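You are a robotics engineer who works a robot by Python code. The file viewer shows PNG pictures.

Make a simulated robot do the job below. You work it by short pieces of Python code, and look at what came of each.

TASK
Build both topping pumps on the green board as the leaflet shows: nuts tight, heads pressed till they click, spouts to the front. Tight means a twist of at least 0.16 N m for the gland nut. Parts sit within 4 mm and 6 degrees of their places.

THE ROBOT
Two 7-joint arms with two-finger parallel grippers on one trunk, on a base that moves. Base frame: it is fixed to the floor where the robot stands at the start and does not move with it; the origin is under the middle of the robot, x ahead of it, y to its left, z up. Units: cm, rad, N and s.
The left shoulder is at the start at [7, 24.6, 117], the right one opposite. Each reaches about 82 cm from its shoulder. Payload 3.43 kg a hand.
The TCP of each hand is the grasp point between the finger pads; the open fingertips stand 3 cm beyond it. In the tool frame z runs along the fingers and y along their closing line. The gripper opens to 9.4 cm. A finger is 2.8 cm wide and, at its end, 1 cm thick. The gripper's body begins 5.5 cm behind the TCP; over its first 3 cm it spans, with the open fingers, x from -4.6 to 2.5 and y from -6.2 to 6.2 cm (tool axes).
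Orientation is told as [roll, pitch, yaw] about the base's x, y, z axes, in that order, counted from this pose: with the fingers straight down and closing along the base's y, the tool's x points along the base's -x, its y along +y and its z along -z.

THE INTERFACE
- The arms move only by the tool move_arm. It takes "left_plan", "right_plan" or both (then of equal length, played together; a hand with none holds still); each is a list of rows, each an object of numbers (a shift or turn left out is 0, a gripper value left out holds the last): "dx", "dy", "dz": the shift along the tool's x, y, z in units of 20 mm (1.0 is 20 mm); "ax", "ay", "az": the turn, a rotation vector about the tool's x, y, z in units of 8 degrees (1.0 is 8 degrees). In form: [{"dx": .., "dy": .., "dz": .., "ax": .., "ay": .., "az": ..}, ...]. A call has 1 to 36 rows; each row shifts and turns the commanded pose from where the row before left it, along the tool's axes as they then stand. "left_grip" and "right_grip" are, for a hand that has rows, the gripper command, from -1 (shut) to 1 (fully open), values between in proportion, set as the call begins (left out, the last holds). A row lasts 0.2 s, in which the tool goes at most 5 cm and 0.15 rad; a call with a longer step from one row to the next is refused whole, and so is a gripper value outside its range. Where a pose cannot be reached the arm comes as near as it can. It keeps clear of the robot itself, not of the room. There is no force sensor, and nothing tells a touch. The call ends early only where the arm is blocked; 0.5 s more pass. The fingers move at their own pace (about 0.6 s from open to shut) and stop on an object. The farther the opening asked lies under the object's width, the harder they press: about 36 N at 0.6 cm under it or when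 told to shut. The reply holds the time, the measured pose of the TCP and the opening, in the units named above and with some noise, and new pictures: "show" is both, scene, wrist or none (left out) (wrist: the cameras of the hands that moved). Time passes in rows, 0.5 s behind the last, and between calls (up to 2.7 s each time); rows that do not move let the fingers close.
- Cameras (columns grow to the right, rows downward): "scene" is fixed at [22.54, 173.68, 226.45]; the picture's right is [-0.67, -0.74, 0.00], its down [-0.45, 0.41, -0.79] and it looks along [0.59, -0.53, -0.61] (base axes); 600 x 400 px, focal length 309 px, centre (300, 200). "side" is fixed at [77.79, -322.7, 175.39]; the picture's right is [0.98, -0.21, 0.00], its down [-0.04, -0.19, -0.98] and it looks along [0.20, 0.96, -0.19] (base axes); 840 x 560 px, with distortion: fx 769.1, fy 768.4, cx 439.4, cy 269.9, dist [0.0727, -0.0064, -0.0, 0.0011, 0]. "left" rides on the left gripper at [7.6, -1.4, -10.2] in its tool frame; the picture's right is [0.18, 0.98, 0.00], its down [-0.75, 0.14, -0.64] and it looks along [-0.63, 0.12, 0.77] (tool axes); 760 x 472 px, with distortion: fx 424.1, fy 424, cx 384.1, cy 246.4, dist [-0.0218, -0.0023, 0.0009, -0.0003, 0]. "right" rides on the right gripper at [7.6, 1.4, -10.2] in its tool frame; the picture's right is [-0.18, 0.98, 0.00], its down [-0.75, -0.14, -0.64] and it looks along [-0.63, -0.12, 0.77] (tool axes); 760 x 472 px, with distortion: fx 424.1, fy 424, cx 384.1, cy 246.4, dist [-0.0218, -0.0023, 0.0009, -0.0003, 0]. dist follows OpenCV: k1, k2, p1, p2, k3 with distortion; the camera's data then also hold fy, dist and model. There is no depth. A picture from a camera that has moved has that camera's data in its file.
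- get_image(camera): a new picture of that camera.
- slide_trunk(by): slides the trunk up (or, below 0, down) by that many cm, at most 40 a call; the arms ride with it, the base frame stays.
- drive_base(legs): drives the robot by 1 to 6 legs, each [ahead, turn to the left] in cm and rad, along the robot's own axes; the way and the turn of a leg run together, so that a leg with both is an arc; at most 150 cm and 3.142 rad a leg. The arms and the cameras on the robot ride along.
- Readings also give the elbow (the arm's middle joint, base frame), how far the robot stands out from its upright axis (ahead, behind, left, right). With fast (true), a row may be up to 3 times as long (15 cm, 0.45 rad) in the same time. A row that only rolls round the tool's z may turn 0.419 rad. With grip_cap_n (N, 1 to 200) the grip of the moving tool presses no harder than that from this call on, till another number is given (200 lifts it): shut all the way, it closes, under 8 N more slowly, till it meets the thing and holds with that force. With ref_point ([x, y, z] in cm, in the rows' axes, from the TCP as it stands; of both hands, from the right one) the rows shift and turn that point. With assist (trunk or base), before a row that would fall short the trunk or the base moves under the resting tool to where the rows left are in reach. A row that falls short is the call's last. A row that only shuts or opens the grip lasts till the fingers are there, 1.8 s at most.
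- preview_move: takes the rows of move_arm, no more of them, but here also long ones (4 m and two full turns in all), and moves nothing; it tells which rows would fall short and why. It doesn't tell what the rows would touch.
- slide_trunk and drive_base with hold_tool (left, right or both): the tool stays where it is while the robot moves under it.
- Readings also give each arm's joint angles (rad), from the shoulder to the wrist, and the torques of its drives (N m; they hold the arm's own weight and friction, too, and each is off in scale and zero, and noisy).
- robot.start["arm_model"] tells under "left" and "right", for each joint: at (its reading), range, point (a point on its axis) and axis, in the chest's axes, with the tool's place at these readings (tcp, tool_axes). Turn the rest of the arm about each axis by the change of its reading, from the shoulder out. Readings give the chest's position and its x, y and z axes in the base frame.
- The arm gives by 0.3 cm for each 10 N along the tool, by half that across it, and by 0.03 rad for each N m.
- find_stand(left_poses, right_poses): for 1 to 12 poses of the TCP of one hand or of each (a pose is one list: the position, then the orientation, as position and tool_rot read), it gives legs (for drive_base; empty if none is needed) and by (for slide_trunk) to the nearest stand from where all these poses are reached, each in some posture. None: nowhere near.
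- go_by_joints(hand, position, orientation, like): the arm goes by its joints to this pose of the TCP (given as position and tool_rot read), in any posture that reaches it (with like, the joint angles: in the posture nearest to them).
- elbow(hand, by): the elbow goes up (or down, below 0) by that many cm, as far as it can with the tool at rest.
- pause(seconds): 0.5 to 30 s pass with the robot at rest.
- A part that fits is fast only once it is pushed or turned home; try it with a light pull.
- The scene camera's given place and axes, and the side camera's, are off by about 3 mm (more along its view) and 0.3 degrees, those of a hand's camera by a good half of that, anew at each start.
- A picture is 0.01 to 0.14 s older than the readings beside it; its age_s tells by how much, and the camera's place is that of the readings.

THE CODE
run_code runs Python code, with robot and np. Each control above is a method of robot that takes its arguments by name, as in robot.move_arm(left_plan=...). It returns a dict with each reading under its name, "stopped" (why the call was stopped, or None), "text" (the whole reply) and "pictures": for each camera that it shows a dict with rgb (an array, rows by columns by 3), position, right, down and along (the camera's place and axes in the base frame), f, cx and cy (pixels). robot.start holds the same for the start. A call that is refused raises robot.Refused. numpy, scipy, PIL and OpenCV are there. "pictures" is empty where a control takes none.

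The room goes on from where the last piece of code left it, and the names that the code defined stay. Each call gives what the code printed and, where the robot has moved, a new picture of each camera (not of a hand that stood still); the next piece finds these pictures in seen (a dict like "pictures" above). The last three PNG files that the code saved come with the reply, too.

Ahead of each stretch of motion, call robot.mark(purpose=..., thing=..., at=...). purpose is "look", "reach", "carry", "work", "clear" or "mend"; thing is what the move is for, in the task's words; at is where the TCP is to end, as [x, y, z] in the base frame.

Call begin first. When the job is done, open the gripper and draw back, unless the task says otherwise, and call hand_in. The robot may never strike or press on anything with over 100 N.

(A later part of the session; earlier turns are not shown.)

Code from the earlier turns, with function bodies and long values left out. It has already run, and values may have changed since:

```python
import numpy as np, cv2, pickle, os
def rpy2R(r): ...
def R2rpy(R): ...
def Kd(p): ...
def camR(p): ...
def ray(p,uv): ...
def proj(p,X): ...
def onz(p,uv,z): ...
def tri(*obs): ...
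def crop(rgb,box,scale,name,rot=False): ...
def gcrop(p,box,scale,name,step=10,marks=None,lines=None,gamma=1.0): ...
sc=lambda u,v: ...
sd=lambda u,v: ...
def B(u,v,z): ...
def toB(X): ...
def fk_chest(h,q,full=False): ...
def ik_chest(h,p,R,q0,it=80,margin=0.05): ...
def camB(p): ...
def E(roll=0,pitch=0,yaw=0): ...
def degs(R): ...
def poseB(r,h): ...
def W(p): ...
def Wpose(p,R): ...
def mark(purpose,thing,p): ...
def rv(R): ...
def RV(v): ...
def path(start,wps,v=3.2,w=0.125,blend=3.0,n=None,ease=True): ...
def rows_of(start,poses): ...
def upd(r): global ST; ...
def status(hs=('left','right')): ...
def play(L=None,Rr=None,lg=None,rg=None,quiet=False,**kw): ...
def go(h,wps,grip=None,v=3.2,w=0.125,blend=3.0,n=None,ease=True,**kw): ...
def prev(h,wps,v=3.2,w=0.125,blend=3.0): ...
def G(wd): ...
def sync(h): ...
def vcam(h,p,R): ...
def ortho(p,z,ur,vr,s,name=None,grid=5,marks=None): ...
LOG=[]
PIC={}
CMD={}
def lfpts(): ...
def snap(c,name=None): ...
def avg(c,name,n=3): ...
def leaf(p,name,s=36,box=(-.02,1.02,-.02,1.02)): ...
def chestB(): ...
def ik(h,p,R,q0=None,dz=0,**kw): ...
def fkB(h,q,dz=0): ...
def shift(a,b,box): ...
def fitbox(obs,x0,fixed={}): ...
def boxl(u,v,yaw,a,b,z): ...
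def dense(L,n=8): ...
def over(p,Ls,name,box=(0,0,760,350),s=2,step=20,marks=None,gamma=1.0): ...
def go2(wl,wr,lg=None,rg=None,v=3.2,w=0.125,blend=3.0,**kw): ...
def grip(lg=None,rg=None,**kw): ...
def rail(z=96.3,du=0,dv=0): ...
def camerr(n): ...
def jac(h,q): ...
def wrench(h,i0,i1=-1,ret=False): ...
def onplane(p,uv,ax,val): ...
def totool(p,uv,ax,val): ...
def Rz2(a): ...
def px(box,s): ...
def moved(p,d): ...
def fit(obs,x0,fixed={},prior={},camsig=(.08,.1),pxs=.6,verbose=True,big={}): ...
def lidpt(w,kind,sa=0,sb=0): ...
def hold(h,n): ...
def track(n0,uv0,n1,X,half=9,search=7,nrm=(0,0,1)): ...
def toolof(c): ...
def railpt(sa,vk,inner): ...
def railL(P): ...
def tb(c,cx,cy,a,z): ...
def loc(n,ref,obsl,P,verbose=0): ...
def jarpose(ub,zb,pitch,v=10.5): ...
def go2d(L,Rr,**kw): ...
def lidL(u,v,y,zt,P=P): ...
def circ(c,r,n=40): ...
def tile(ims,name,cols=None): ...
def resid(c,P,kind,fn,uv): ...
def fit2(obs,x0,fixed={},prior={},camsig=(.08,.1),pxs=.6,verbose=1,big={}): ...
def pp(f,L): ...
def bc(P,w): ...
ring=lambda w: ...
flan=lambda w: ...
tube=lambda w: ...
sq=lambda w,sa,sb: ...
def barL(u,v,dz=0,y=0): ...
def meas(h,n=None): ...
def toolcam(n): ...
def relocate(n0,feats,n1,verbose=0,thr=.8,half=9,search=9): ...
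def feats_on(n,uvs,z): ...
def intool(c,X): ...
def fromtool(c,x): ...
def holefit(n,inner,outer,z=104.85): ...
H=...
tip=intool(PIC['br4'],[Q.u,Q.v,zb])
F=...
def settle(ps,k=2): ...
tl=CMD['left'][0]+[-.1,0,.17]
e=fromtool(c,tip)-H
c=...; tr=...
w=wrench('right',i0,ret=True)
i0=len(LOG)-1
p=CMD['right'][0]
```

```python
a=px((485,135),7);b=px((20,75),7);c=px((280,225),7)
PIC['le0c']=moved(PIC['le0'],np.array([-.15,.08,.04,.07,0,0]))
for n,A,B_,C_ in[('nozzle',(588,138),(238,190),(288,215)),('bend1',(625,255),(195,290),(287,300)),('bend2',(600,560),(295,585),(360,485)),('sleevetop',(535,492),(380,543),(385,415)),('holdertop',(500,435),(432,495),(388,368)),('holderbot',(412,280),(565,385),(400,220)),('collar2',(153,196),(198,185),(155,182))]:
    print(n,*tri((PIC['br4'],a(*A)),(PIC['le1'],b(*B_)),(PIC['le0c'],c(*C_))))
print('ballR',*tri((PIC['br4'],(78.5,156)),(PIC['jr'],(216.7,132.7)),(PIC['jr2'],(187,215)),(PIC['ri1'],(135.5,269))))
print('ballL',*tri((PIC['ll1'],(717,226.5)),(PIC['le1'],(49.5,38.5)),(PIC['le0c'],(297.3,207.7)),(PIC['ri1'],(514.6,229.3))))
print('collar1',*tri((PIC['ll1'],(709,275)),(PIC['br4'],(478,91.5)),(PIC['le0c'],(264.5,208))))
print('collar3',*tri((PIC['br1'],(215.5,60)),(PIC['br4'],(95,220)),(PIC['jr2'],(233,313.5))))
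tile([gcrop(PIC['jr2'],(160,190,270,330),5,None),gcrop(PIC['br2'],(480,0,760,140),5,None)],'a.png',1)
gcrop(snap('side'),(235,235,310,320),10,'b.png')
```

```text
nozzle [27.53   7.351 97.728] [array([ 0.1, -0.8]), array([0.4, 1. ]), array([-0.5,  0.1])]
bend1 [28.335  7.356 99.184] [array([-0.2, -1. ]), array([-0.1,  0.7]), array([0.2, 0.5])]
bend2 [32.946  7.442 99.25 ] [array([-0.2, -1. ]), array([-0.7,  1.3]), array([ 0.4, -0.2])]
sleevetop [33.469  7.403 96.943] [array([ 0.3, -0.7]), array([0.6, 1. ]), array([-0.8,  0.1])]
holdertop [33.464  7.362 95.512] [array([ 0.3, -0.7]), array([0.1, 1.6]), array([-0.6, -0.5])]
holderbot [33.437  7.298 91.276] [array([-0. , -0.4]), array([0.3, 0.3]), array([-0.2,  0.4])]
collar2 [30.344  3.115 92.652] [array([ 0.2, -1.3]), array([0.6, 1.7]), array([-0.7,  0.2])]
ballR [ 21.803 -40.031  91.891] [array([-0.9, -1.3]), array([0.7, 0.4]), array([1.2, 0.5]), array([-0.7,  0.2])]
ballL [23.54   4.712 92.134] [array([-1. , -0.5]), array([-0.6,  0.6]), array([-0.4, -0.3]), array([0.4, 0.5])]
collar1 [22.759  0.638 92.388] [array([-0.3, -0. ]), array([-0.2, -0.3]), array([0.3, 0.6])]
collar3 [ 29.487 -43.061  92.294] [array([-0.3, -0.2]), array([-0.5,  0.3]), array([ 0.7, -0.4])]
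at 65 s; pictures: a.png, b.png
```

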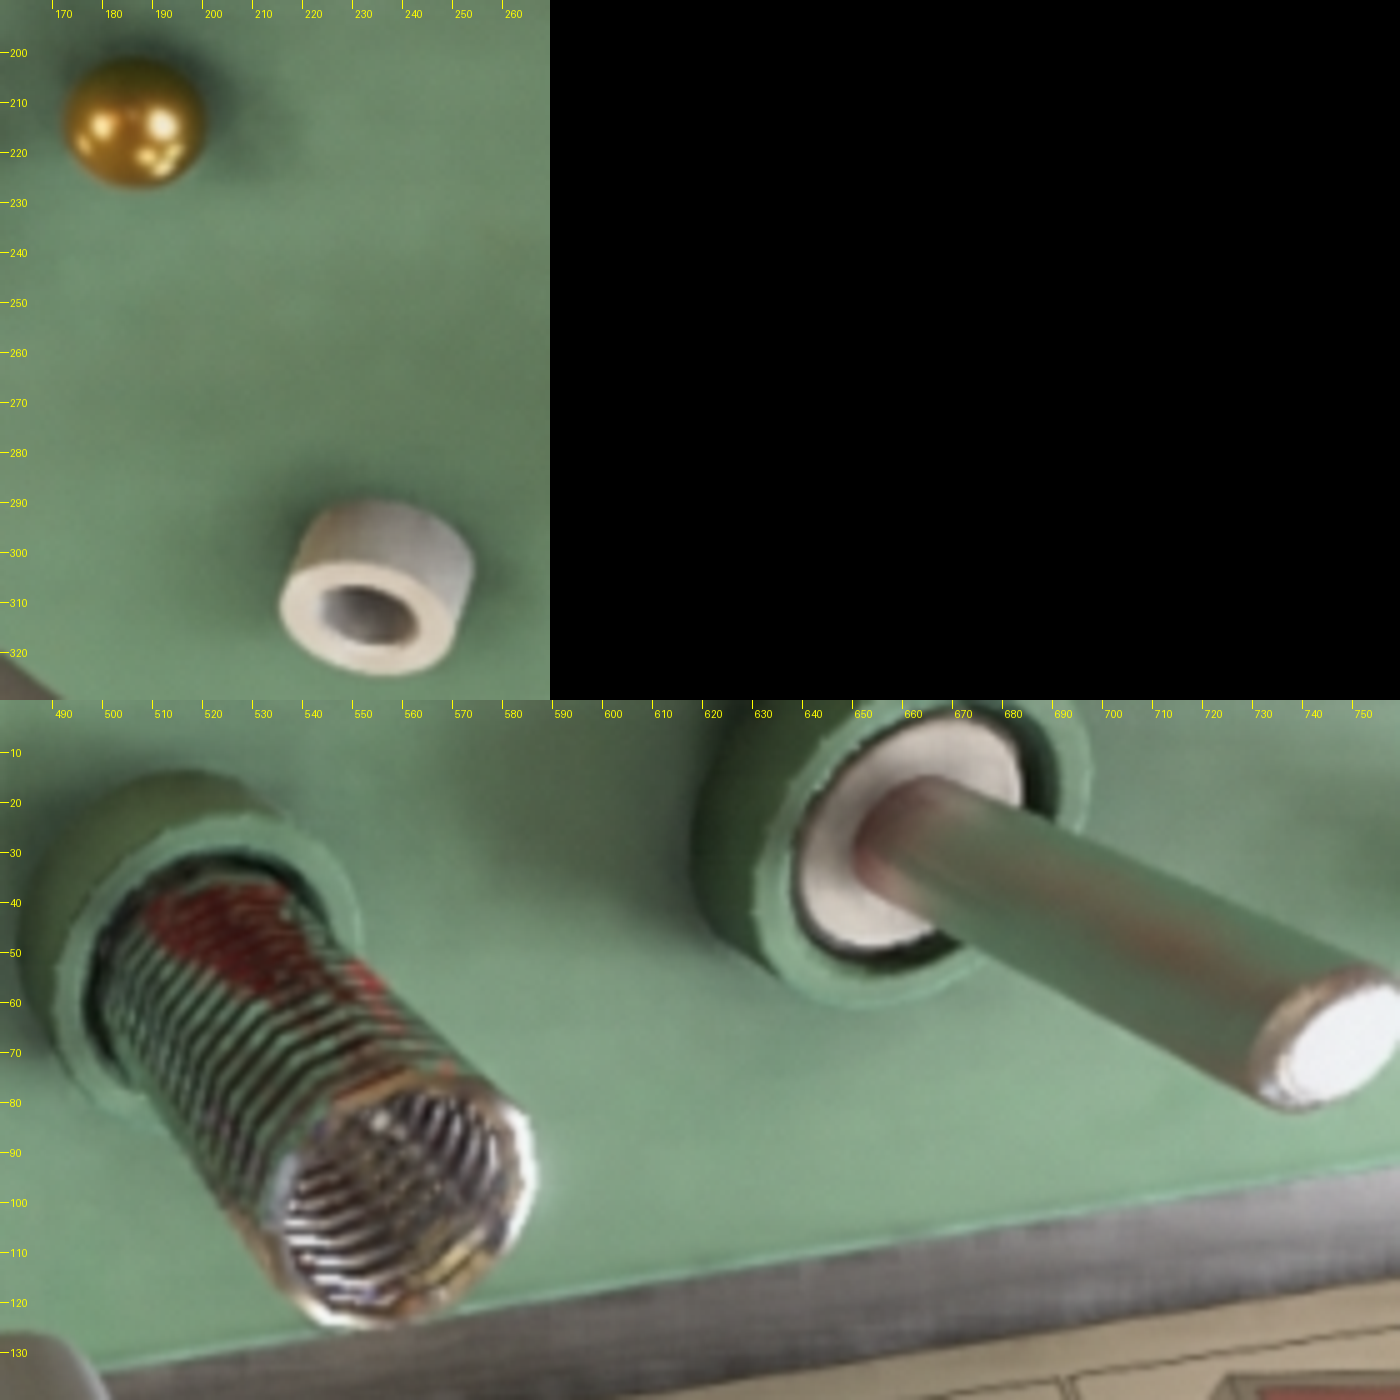

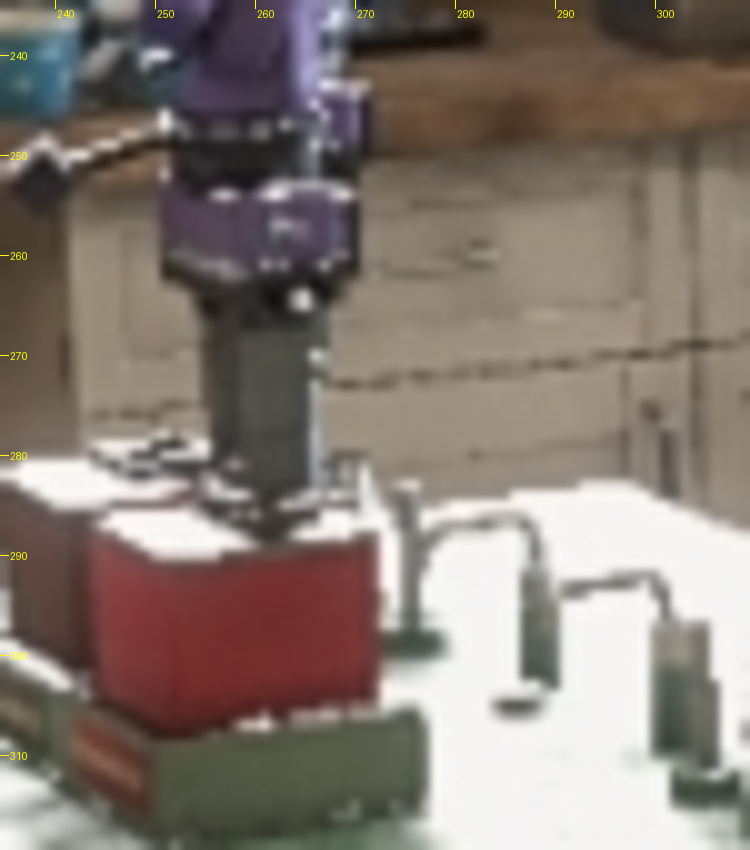

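```python
print('head1',*tri((PIC['br4'],(63.5,110.5)),(PIC['jr'],(195,60)),(PIC['jr2'],(144,137))))
print('head2',*tri((PIC['br4'],(11,146)),(PIC['jr'],(132,136)),(PIC['jr2'],(81,224))))
p0=CMD['left'][0]; p1=CMD['right'][0]
gr=np.array([21.85,-40.03,101.5]);hl=np.array([15.1,6.3,121.0])
Rr=hold('right',2)+path(CMD['right'],[(p1+[0,0,3.5],E()),(np.array([21,-33,109]),E(0,0,10)),(gr,E(0,0,14))],blend=[2,5],v=2.8)
L=path(CMD['left'],[(p0+[0,0,6],E()),(np.array([21,24,122]),E()),(hl+[0,0,1.2],E()),(hl,E())],blend=[2,4,1.2],v=2.5)
L=settle(L,2)
print(len(L),len(Rr))
print(robot.preview_move(left_plan=rows_of(CMD['left'],L))['text'],robot.preview_move(right_plan=rows_of(CMD['right'],Rr))['text'])
mark("carry","barrel of the chocolate pump",hl)
play(L,Rr,rg=G(4.2))
snap('left','bl4');snap('right','ar1'); meas('left','bl4');meas('right','ar1')
t,R=toolof(PIC['bl4'])
over(PIC['bl4'],lidL(14.1,-6.4,0,103.85)+lidL(14.1,6.3,0,103.85)+[circ(t+R@[0,0.12,15.2],1.5)],'a.png',box=(280,0,480,130),s=7,step=10,gamma=.8)
over(PIC['ar1'],[],'b.png',box=(250,0,520,180),s=4,marks=[proj(PIC['ar1'],[21.8,-40.03,92.0])])
```

```text
head1 [ 16.889 -37.323  93.25 ] [array([-1.4, -0.6]), array([ 0. , -0.4]), array([1.8, 0.8])]
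head2 [ 19.018 -44.981  93.087] [array([-1.1, -1.5]), array([ 0.1, -0.6]), array([1.5, 2.1])]
21 19
every row is in reach every row is in reach
left p [ 15.22   6.43 121.11] rpy [-0.1  0.2  0.1] w 3.06 err [0.12 0.13 0.11] [-0.1  0.2  0.1] 
   q [2.784, -0.14, 0.422, 1.354, 0.489, -1.689, 0.949] tq [14.48, 5.65, 0.53, -8.39, -0.08, 0.06, -0.07]
right p [ 21.81 -39.98 101.43] rpy [ 0.1  0.2 13.8] w 4.25 err [-0.04  0.05 -0.07] [ 0.   0.2 -0.2] 
   q [2.407, 0.7, 0.284, 1.391, -0.393, -1.374, 0.265] tq [12.04, -3.33, 4.63, -5.7, -0.05, 0.07, 0.03]
left read [0.119 0.128 0.11 ] fk [-0.014  0.045  0.151] cam [-0.045  0.034  0.143]
right read [-0.037  0.047 -0.07 ] fk [-0.077  0.027 -0.044] cam [-0.01   0.267 -0.088]
at 70 s; pictures: scene, right, left, side, a.png, b.png
```

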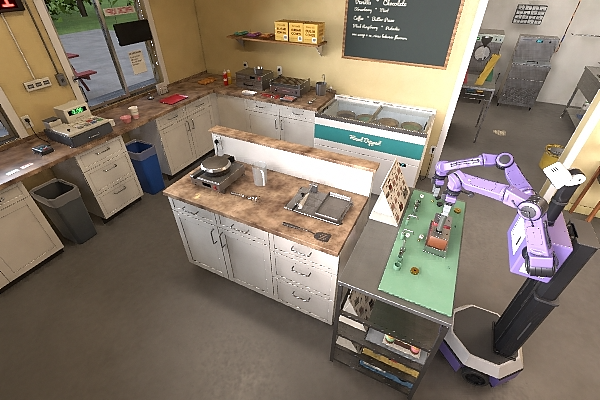

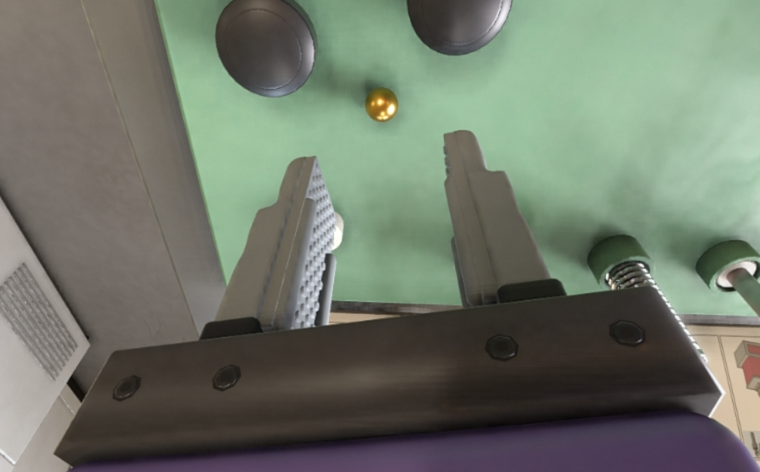

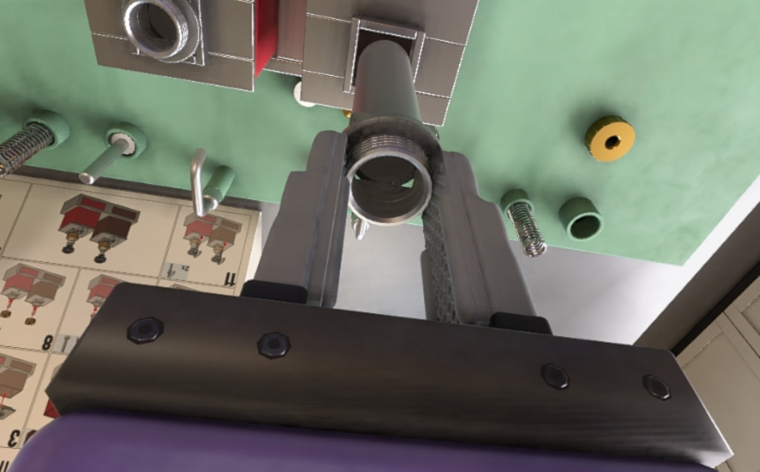

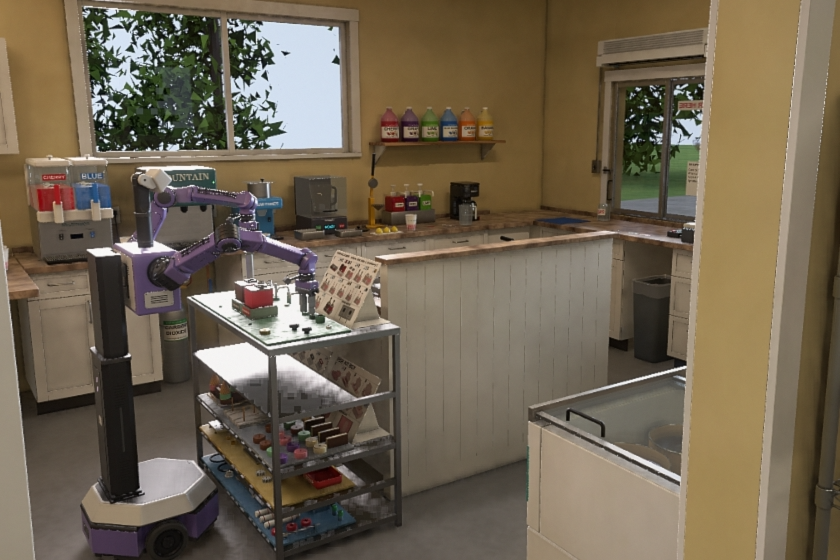

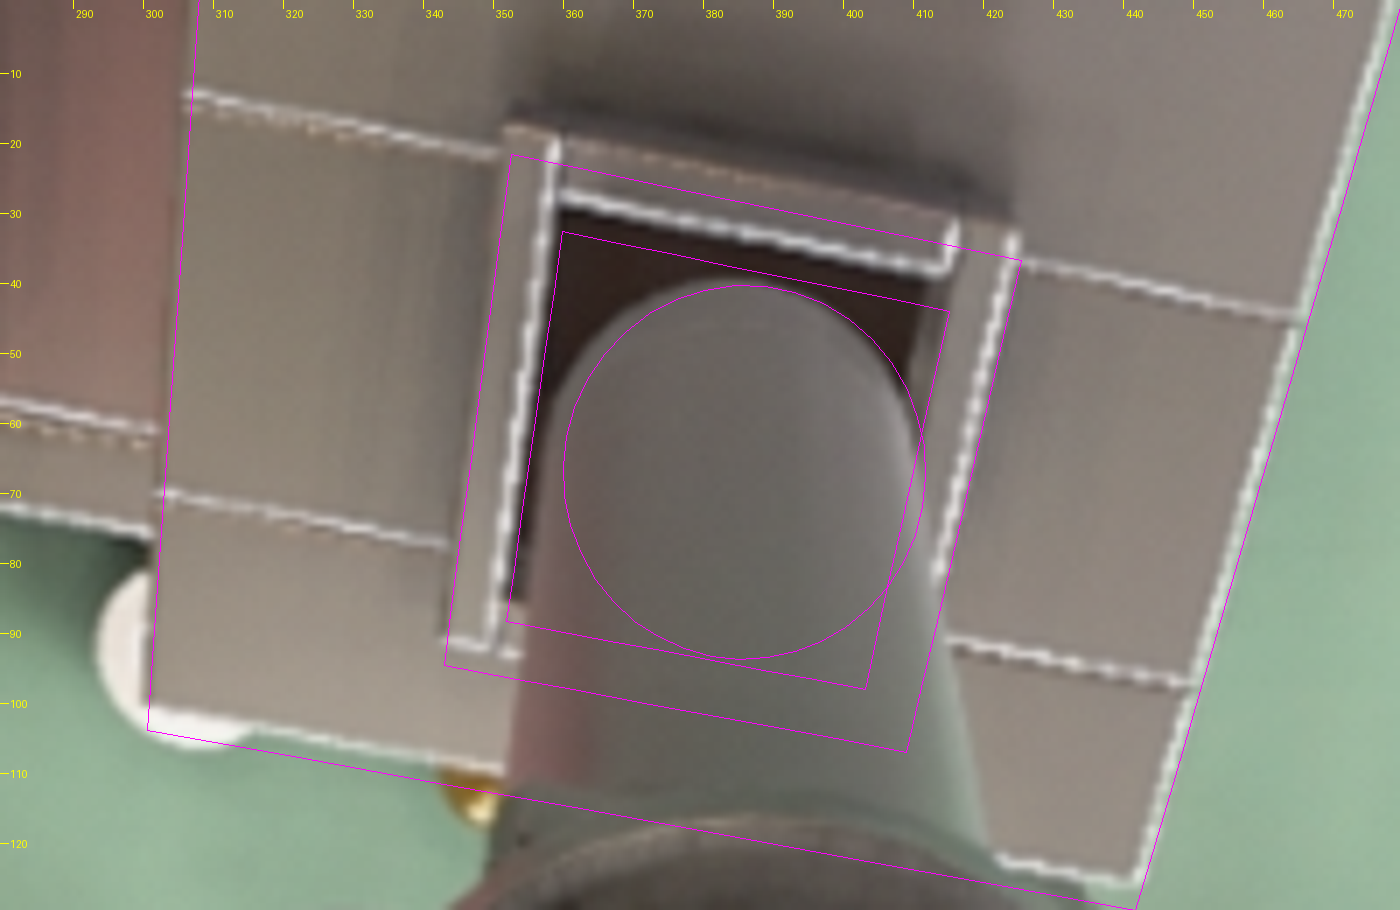

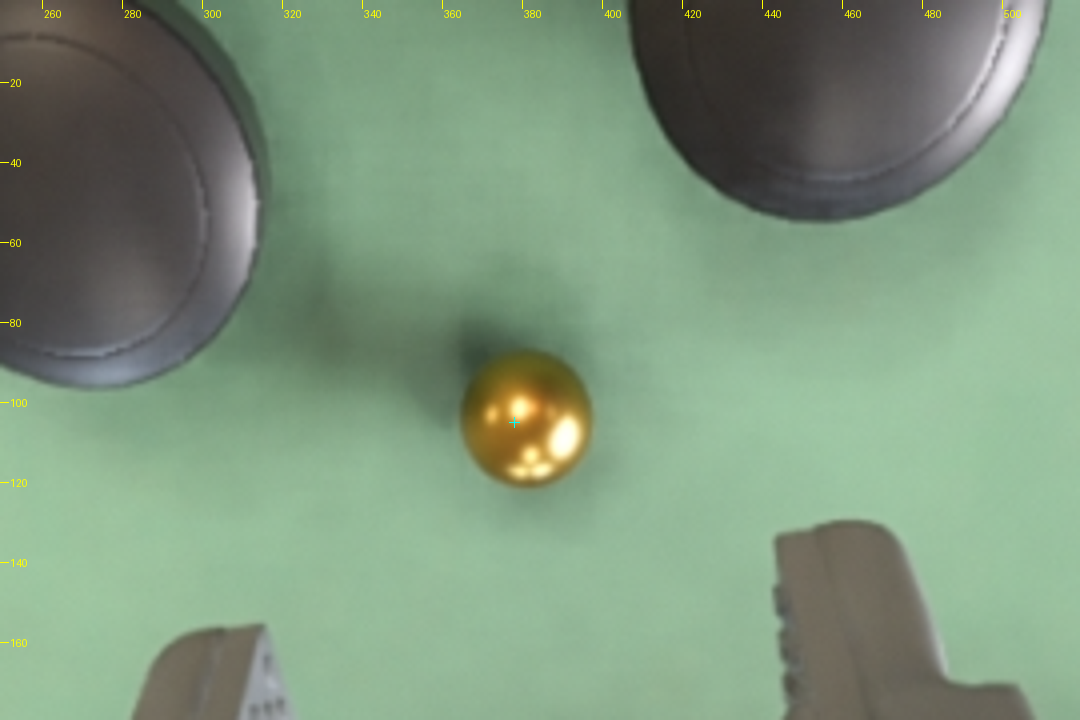

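```python
a=px((280,0),7)
H,hy=holefit('bl4',[(-1,-1,a(557,202)),(-1,1,a(952,279)),(1,-1,a(502,600))],[(-1,-1,a(503,122)),(-1,1,a(1022,230)),(1,-1,a(440,645))])
t,R=toolof(PIC['bl4']); zb=t[2]-15.1
Q,_=fit2([('bl4','circ',lambda P:((P.u,P.v,zb),1.49),pp(a,[(550,410),(610,325),(735,277),(850,320),(905,400)])),('bl4','cyl',lambda P:((P.u,P.v,zb),1.49),pp(a,[(530,570),(925,510)]))],dict(u=15.2,v=6.3),camsig=None)
tip=intool(PIC['bl4'],[Q.u,Q.v,zb]); print(tip,degs(R),zb)
F=feats_on('bl4',[a(503,122),a(1022,230),a(440,645)],104.85)+feats_on('bl4',[a(185,95),a(1305,320),a(157,493),a(1195,685),(254.5,61),(254.5,91),(97,64)],103.85)
d=H-[Q.u,Q.v,zb]; print(d)
tl=CMD['left'][0]+[d[0],d[1],d[2]+.25]
X=onz(PIC['ar1'],np.array([381.1,104]),92.1); t,R=toolof(PIC['ar1']); print(X,X-t)
tr=CMD['right'][0]+X-t; tr[2]=94.7
i0=len(LOG)-1
mark("carry","barrel of the chocolate pump",[tl[0],tl[1],108.4])
play(path(CMD['left'],[(tl,E())],n=3),path(CMD['right'],[(tr,E(0,0,14))],n=6),rg=G(3.6))
snap('left','bl5');snap('right','ar2'); wrench('right',i0)
c=relocate('bl4',F,'bl5',1); e=fromtool(c,tip)-H; print('tip-hole',e,degs(toolof(c)[1]))
```

```text
u=15.07(0.01) v=6.24(0.02) y=0.30(0.33)
max res px [0.1 0.6 0.4 0.4 0.3 0.4]
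u=14.91(0.02) v=6.32(0.02)
max res px [1.  0.3]
[ 0.093 -0.008 15.1  ] [-0.025  0.201  0.162] 106.0427684490708
[ 0.165 -0.081 -1.193]
[ 21.694 -39.899  92.1  ] [-0.146 -0.136 -9.312]
left p [ 15.36   6.25 120.1 ] rpy [-0.1  0.2  0.1] w 3.06 err [0.1  0.03 0.04] [-0.1  0.2  0.1] 
   q [2.775, -0.143, 0.419, 1.37, 0.475, -1.655, 0.935] tq [14.12, 5.03, 0.23, -8.55, -0.1, 0.14, -0.11]
right p [ 21.61 -40.11  94.63] rpy [ 0.1  0.2 13.9] w 3.66 err [-0.09  0.06 -0.07] [ 0.   0.2 -0.1] 
   q [2.279, 0.702, 0.274, 1.4, -0.466, -1.201, 0.209] tq [11.72, -2.65, 4.43, -5.39, -0.03, 0.06, -0.01]
right dtq [-0.32  0.68 -0.2   0.31  0.02 -0.01 -0.04] F [1.  0.4 0.6] M [-0.13  0.18 -0.04]
tracked 10 of 10

max res px [0.1 0.2 0.1 0.6 0.2 0.5 0.3 0.2 0.1 0.3]
tip-hole [-0.011 -0.045  0.225] [0.067 0.222 0.185]
at 71 s; pictures: scene, right, left, side
```

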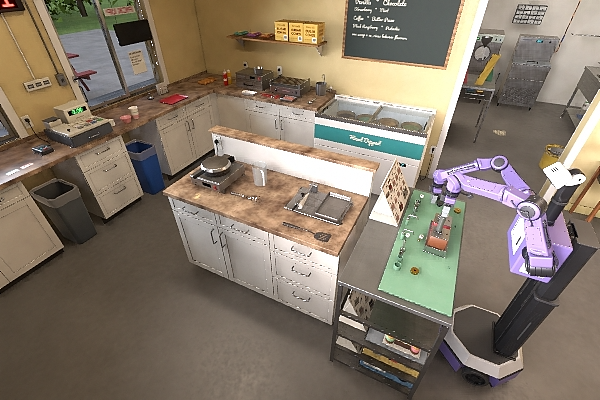

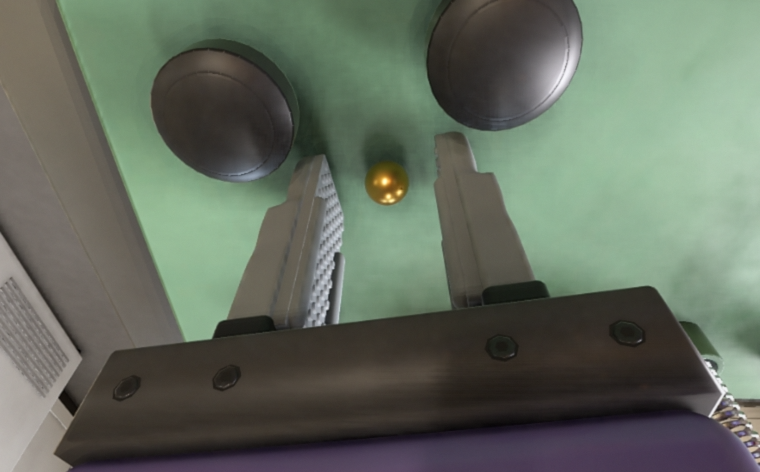

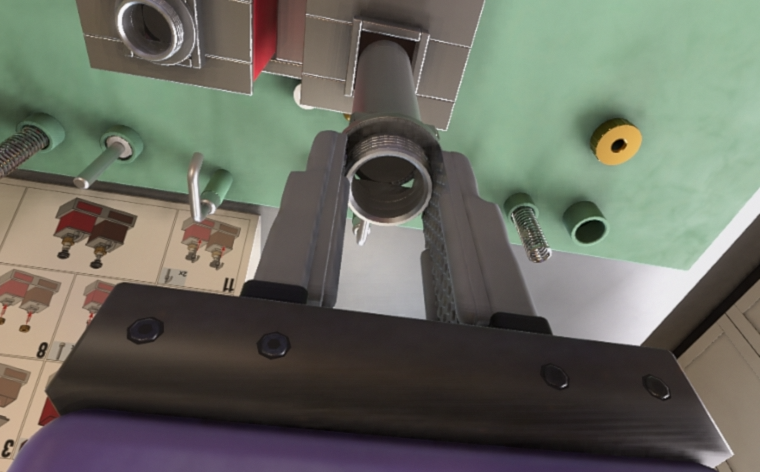

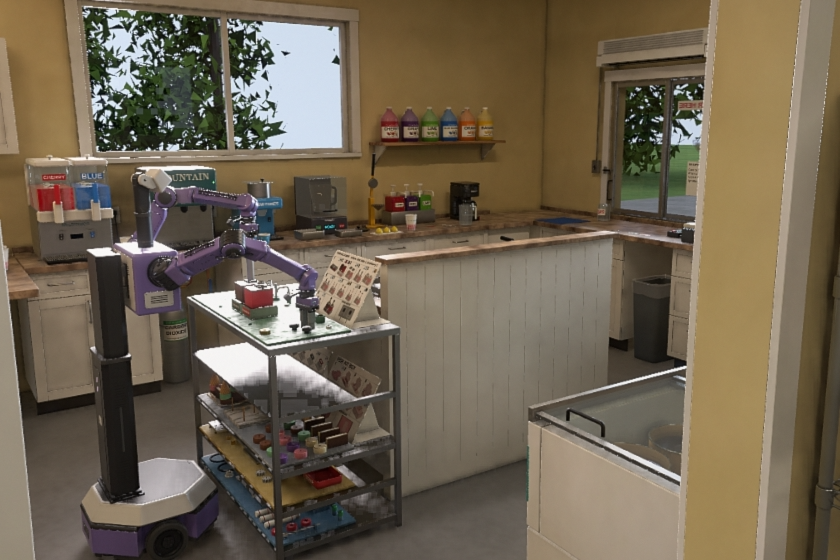

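```python
X,_=tri((PIC['ar1'],(381.1,104)),(PIC['ar2'],(386.5,183)),(PIC['jr2'],(186.5,213.8))); print(X,_,intool(PIC['ar2'],X))
i0=len(LOG)-1
p=CMD['left'][0]
go('left',[(p+[0,.03,-.9],E())],n=4,quiet=True); w=wrench('left',i0,ret=True); print(poseB(ST,'left')[0]-CMD['left'][0])
if w[2]<5:
    go('left',[(np.array([p[0]-.1,p[1]-.05,109.6]),E()),(np.array([p[0]-.1,p[1]-.05,108.2]),E())],n=11); wrench('left',i0)
    snap('left','bl6')
    mark("reach","ball of the strawberry pump",tr)
    grip(rg=-1,grip_cap_n=15); snap('right','ar3')
```

```text
[ 21.674 -39.906  92.093] [array([-0.1, -0.5]), array([ 0.9, -2.3]), array([0.4, 1.3])] [-0.026  0.092  2.636]
left dtq [ 1.11 -0.3   0.24 -0.11  0.02 -0.17  0.  ] F [ 2.   0.1 -1.6] M [-0.1   0.16 -0.  ]
[ 0.042  0.047 -0.097]
left p [ 15.33   6.3  108.56] rpy [ 0.2 -0.2  0.1] w 3.06 err [0.16 0.13 0.36] [ 0.2 -0.2  0.1] 
   q [2.658, -0.15, 0.431, 1.574, 0.26, -1.258, 0.831] tq [11.97, 3.08, 0.38, -4.8, -0.26, -0.14, -0.12]
left dtq [-2.15 -1.95  0.15  3.75 -0.16 -0.28 -0.01] F [ 5.5 -1.1  7.2] M [-0.09  0.86  0.01]
right p [ 21.62 -40.26  94.66] rpy [ 0.2 -0.1 14.2] w 1.44 err [-0.09 -0.09 -0.04] [ 0.2 -0.   0.2] 
   q [2.272, 0.721, 0.295, 1.4, -0.489, -1.21, 0.216] tq [11.66, -2.73, 4.78, -5.17, -0.05, 0.07, -0.02]
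at 77 s; pictures: scene, right, left, side
```

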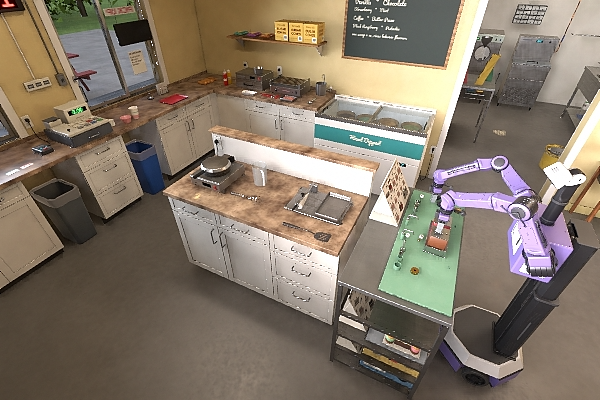

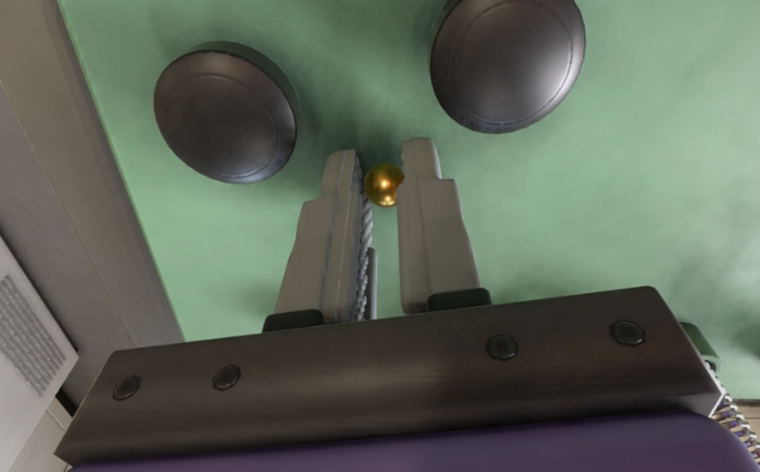

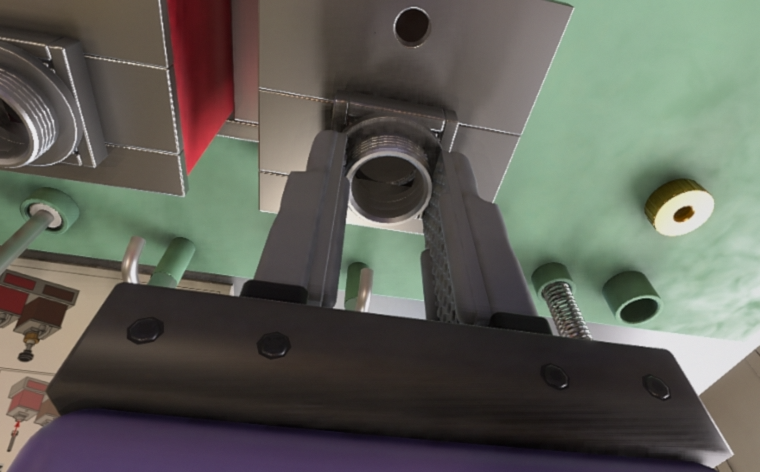

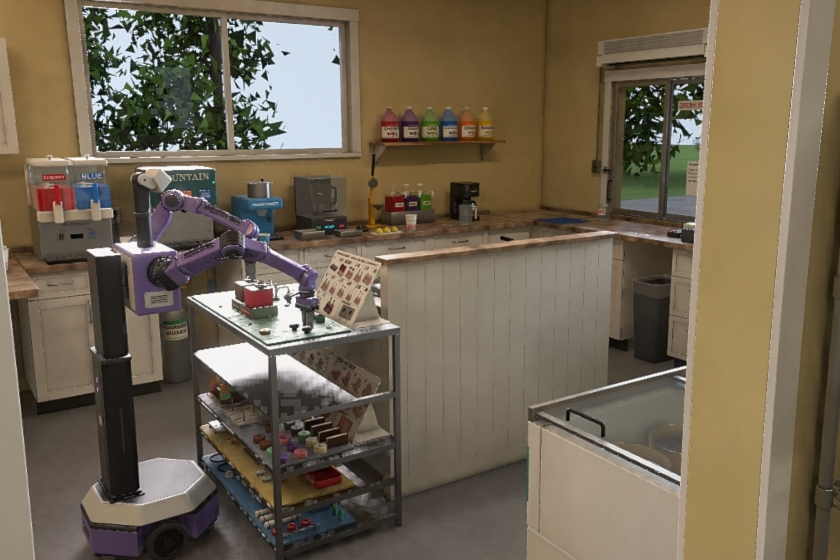

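```python
def lean(pitch,yaw,roll=0): return RV(np.radians([roll,pitch,0]))@E(0,0,yaw)
p0=CMD['left'][0]; p1=CMD['right'][0]
hr=np.array([15.3,-6.45,109.9])
L=hold('left',2)+path(CMD['left'],[(p0+[0,0,3],E()),(np.array([21,13,112]),E(0,0,-90)),(np.array([24.5,11,109]),lean(4,-179.5))],blend=[2,5],w=.14)
Rr=hold('right',4)+path(CMD['right'],[(p1+[0,0,9],E(0,0,14)),(np.array([17,-18,111.5]),E(0,0,4)),(hr+[0,0,1.2],E()),(hr,E())],blend=[5,5,1.2],v=2.5)
print(len(L),len(Rr))
print(robot.preview_move(left_plan=rows_of(CMD['left'],L))['text'],robot.preview_move(right_plan=rows_of(CMD['right'],Rr))['text'])
mark("carry","ball of the strawberry pump",hr)
play(L,Rr,lg=G(4.0))
snap('left','al1');snap('right','ar4'); meas('left','al1');meas('right','ar4')
t,R=toolof(PIC['ar4'])
over(PIC['ar4'],barL(15.3,-6.4,1.85)+[circ(t+R@[0,0,2.6],.75),circ((t[0],t[1],106.37),.75)],'a.png',box=(290,80,480,230),s=5,step=10,gamma=.8)
```

```text
28 25
every row is in reach every row is in reach
left p [ 24.64  11.02 109.14] rpy [  -0.2   -4.  -179.6] w 4.04 err [0.14 0.02 0.14] [ 0.1 -0.  -0.1] 
   q [2.049, 0.237, 1.07, 1.072, -0.342, -1.881, -1.855] tq [19.99, 0.28, 7.05, -4.57, -0.03, -0.08, -0.07]
right p [ 15.33  -6.43 110.01] rpy [0.1 0.3 0.2] w 1.44 err [0.03 0.02 0.11] [0.1 0.3 0.2] 
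   q [2.609, 0.093, 0.565, 1.618, -0.003, -1.339, 1.019] tq [10.59, 2.9, 2.65, -7.82, 0.03, -0.02, 0.01]
left read [0.142 0.019 0.14 ] fk [0.053 0.005 0.093] cam [ 0.022 -0.095  0.016]
right read [0.027 0.02  0.11 ] fk [-0.027 -0.118  0.034] cam [0.051 0.009 0.17 ]
at 83 s; pictures: scene, right, left, side, a.png
```

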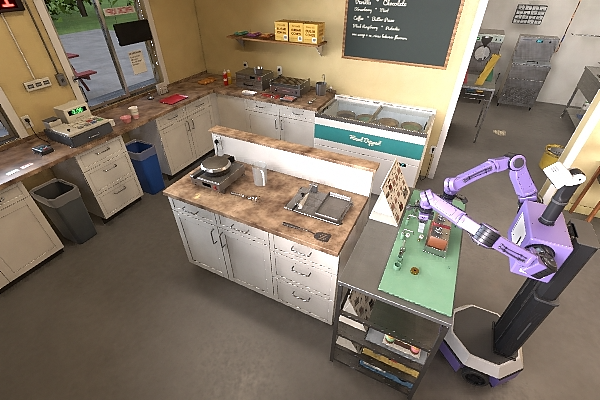

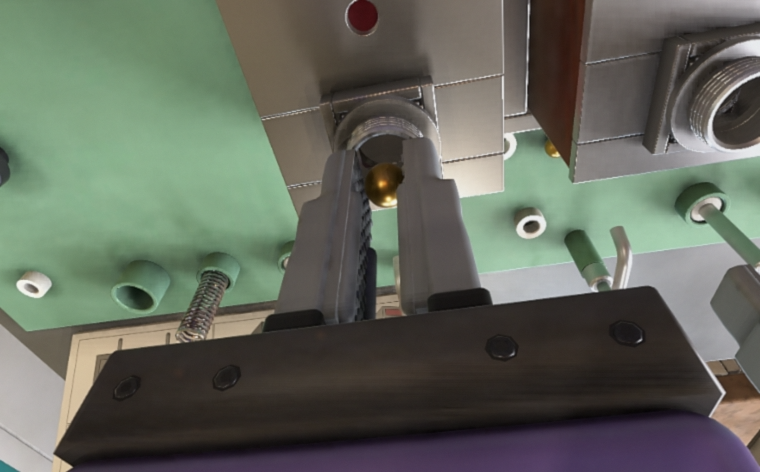

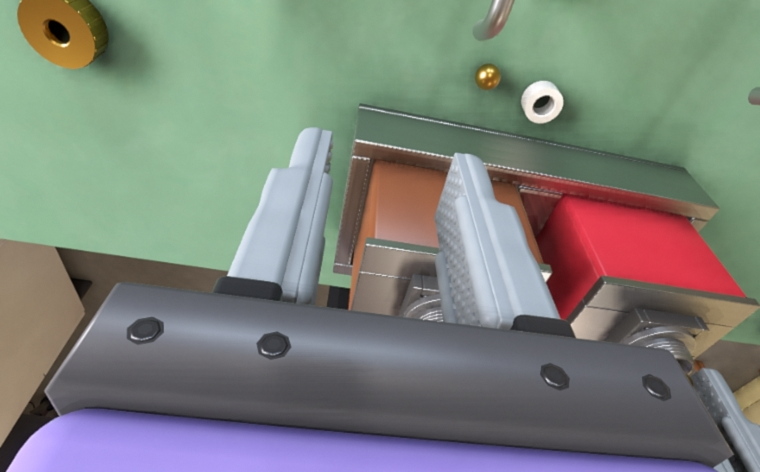

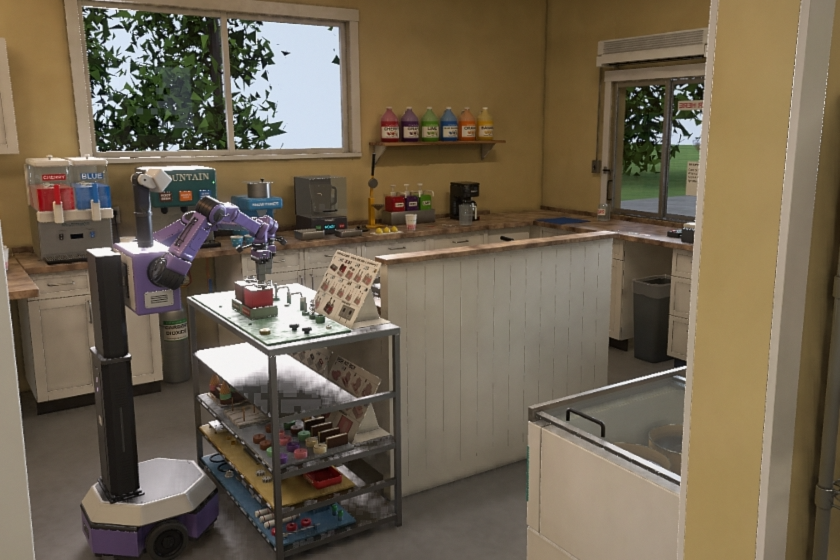

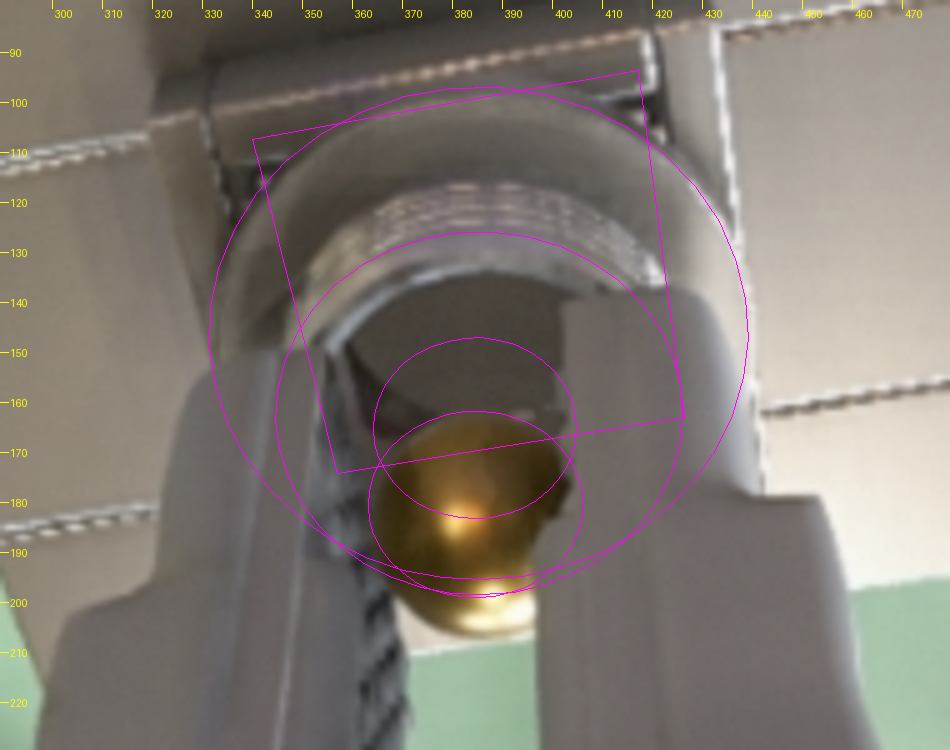

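```python
mark("carry","ball of the strawberry pump",[15.2,-6.45,109.5])
go('right',[(np.array([15.2,-6.45,109.5]),E())],n=2,quiet=True)
grip(rg=G(4.2)); snap('right','ar5')
print('ballL',*tri((PIC['ll1'],(717,226.5)),(PIC['le1'],(49.5,38.5)),(PIC['al1'],(488,76)),(PIC['ri1'],(514.6,229.3))))
print('collar1',*tri((PIC['ll1'],(709,275)),(PIC['br4'],(478,91.5)),(PIC['al1'],(541.5,105))))
a=px((480,0),5)
def cen(u,v): return lambda P:(getattr(P,u),getattr(P,v))
ob=[('br2','circ',lambda P:((P.us,P.vs,P.zs),P.rs),pp(a,[(265,510),(330,410),(450,370),(535,460),(490,570),(380,630),(295,600)])),
('br2','circ',lambda P:((P.us,P.vs,P.zc),P.rc),pp(a,[(52,290),(110,170),(230,112),(340,170),(358,230),(110,405)])),
('br2','cyl',lambda P:((P.us,P.vs,96),P.rs),pp(a,[(160,420),(240,550),(400,310),(480,380)])),
('br2','circ',lambda P:((P.up,P.vp,P.zp),P.rp),pp(a,[(1252,380),(1300,295),(1375,268),(1300,412),(1360,385)])),
('br2','cyl',lambda P:((P.up,P.vp,96),P.rp),pp(a,[(950,80),(1330,250),(900,205),(1230,378)])),
('br2','circ',lambda P:((P.up,P.vp,P.zq),P.rq),pp(a,[(802,170),(850,70),(950,18),(1015,55),(830,235),(890,247)]))]
gcrop(PIC['br4'],(205,180,285,265),8,'a.png'); gcrop(PIC['bl4'],(0,100,160,195),8,'b.png')
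```

```text
right p [ 15.15  -6.48 109.66] rpy [ 0.1  0.3 -0.3] w 4.18 err [-0.05 -0.03  0.16] [ 0.1  0.3 -0.3] 
   q [2.609, 0.091, 0.562, 1.628, -0.007, -1.323, 1.023] tq [10.79, 2.57, 2.61, -7.81, 0.06, -0.02, 0.03]
ballL [23.573  4.489 92.058] [array([-0.9,  1. ]), array([-2.4,  0.3]), array([-1.9, -0.8]), array([-1.9,  0.6])]
collar1 [22.692  0.566 92.546] [array([0.1, 2.7]), array([-0.7, -0.3]), array([-1. , -1.2])]
at 85 s; pictures: scene, right, side, a.png, b.png
```

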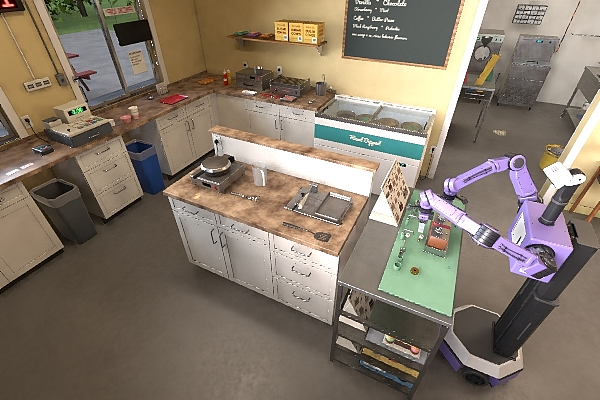

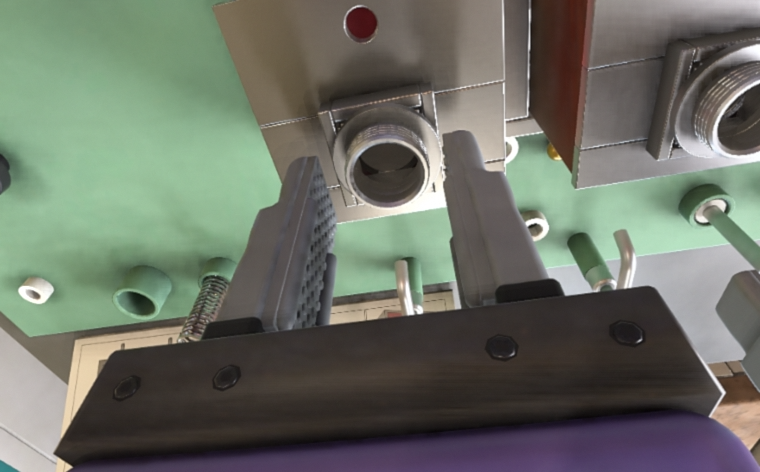

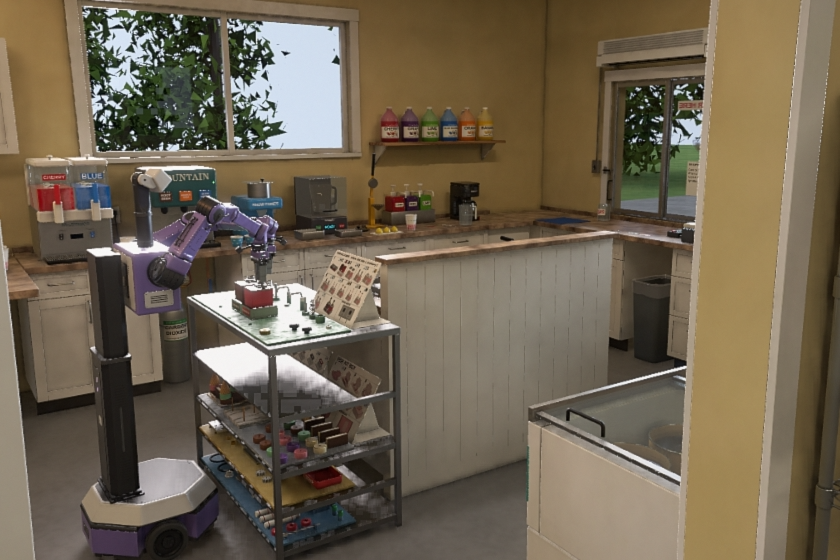

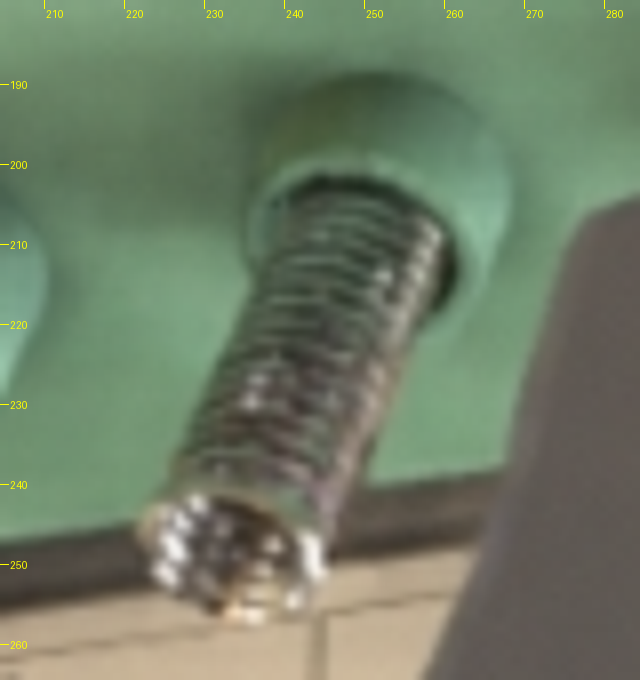

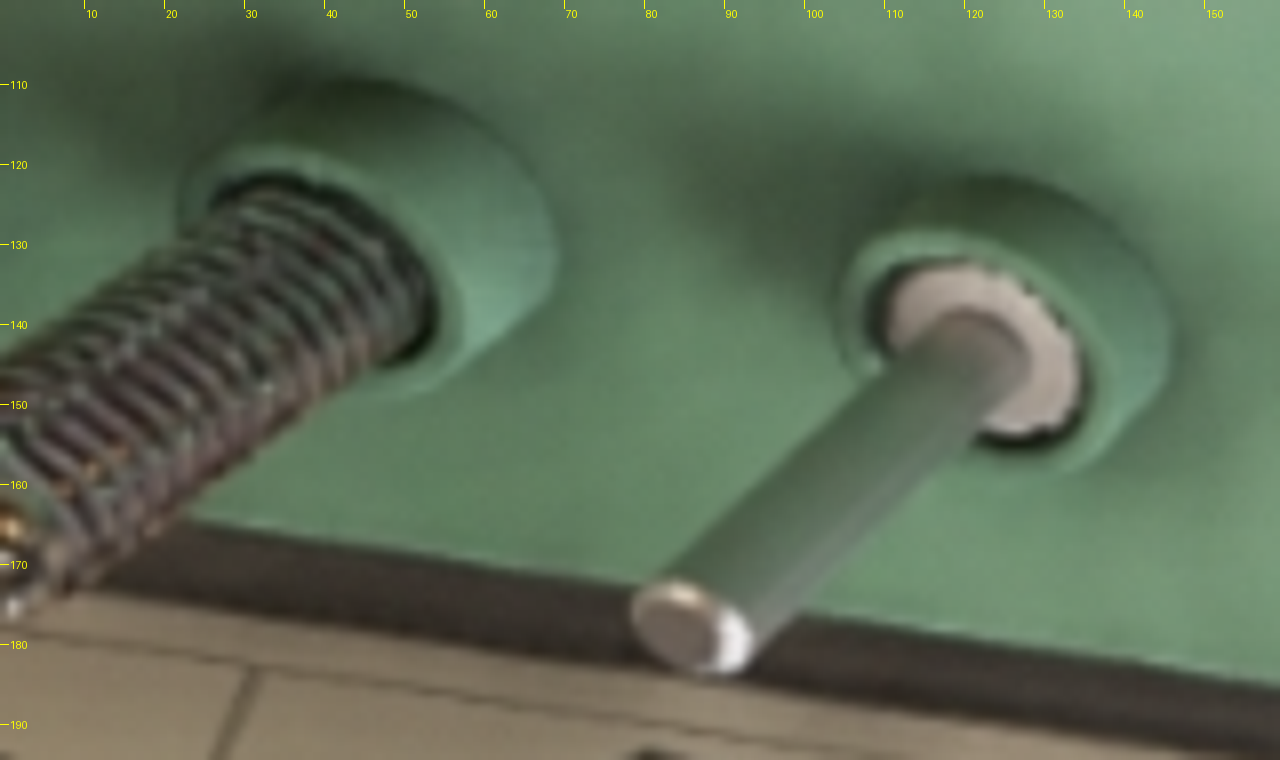

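```python
a=px((205,180),8);b=px((0,100),8)
ob+=[('br4','circ',lambda P:((P.us,P.vs,P.zs),P.rs),pp(a,[(138,520),(200,488),(290,510),(326,570),(260,624),(170,590)])),
('br4','cyl',lambda P:((P.us,P.vs,96),P.rs),pp(a,[(250,280),(170,455),(420,330),(345,520)])),
('br4','circ',lambda P:((P.us,P.vs,P.zc),P.rc),pp(a,[(246,230),(280,170),(350,153),(440,195),(485,270),(440,335)])),
('bl4','cyl',lambda P:((P.us,P.vs,96),P.rs),pp(b,[(170,245),(20,350),(370,385),(130,560)])),
('bl4','circ',lambda P:((P.us,P.vs,P.zc),P.rc),pp(b,[(180,210),(220,155),(290,145),(400,210),(462,310),(400,398)])),
('bl4','circ',lambda P:((P.up,P.vp,P.zp),P.rp),pp(b,[(632,605),(675,578),(735,605),(752,645),(720,675),(660,655)])),
('bl4','cyl',lambda P:((P.up,P.vp,96),P.rp),pp(b,[(890,365),(690,560),(975,435),(790,625)])),
('bl4','circ',lambda P:((P.up,P.vp,P.zq),P.rq),pp(b,[(887,310),(950,264),(1040,300),(1082,375),(1020,435)]))]
SP,_=fit2(ob,dict(us=30.9,vs=-24.7,zs=99.3,rs=1.05,zc=93.3,rc=1.6,up=30.9,vp=-17,zp=100,rp=.5,zq=92.6,rq=1.1))
p0=CMD['left'][0]; p1=CMD['right'][0]
RL=lean(4,-179.5); ballL=np.array([23.57,4.6,92.1]); tl=ballL+[.3,0,0]-RL[:,2]*9.0
gr=np.array([SP.us,SP.vs,106.0])
Rr=path(CMD['right'],[(p1+[0,-1.5,1.5],E()),(gr+[-4,1,4],E()),(gr,E())],blend=[1.5,4],v=2.6)
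L=hold('left',3)+path(CMD['left'],[(tl-RL[:,2]*4,RL),(tl,RL)],v=2)
print(len(L),len(Rr),tl)
print(robot.preview_move(left_plan=rows_of(CMD['left'],L))['text'],robot.preview_move(right_plan=rows_of(CMD['right'],Rr))['text'])
mark("reach","ball of the chocolate pump",tl)
play(L,Rr,lg=G(3.4))
snap('left','al2');snap('right','sr1'); meas('left','al2');meas('right','sr1')
over(PIC['sr1'],[circ((SP.us,SP.vs,SP.zs),SP.rs),circ((SP.us,SP.vs,SP.zc),SP.rc)],'a.png',box=(320,30,450,170),s=5,step=10)
gcrop(snap('side'),(225,235,310,320),10,'b.png')
```

```text
us=31.04(0.08) vs=-24.63(0.06) zs=99.52(0.11) rs=1.10(0.01) zc=93.13(0.13) rc=1.61(0.01) up=31.05(0.08) vp=-17.12(0.06) zp=99.28(0.10) rp=0.58(0.01) zq=92.55(0.13) rq=1.12(0.01)
max res px [1.  1.3 1.7 0.5 0.6 0.3 0.7 0.5 0.6 0.9 0.7 0.9 0.5 0.5]
11 13 [ 24.498   4.6   101.078]
every row is in reach every row is in reach
left p [ 24.82   4.71 100.98] rpy [  -0.2   -4.1 -179.6] w 3.44 err [ 0.32  0.11 -0.1 ] [ 0.1  0.1 -0.1] 
   q [1.906, 0.075, 1.04, 0.99, -0.44, -1.707, -1.868] tq [20.62, 0.91, 5.74, -4.81, 0.0, -0.1, -0.09]
right p [ 31.08 -24.55 106.17] rpy [ 0.1  0.  -0.1] w 4.18 err [0.03 0.09 0.17] [ 0.1 -0.  -0.1] 
   q [2.145, 0.241, 0.426, 0.899, -0.021, -1.6, 0.66] tq [14.72, -0.21, 2.58, -7.46, -0.04, 0.05, -0.02]
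left read [ 0.322  0.114 -0.098] fk [ 0.187  0.157 -0.049] cam [ 0.2    0.096 -0.022]
right read [0.032 0.088 0.17 ] fk [0.002 0.119 0.085] cam [0.107 0.146 0.067]
at 88 s; pictures: scene, right, left, side, a.png, b.png
```

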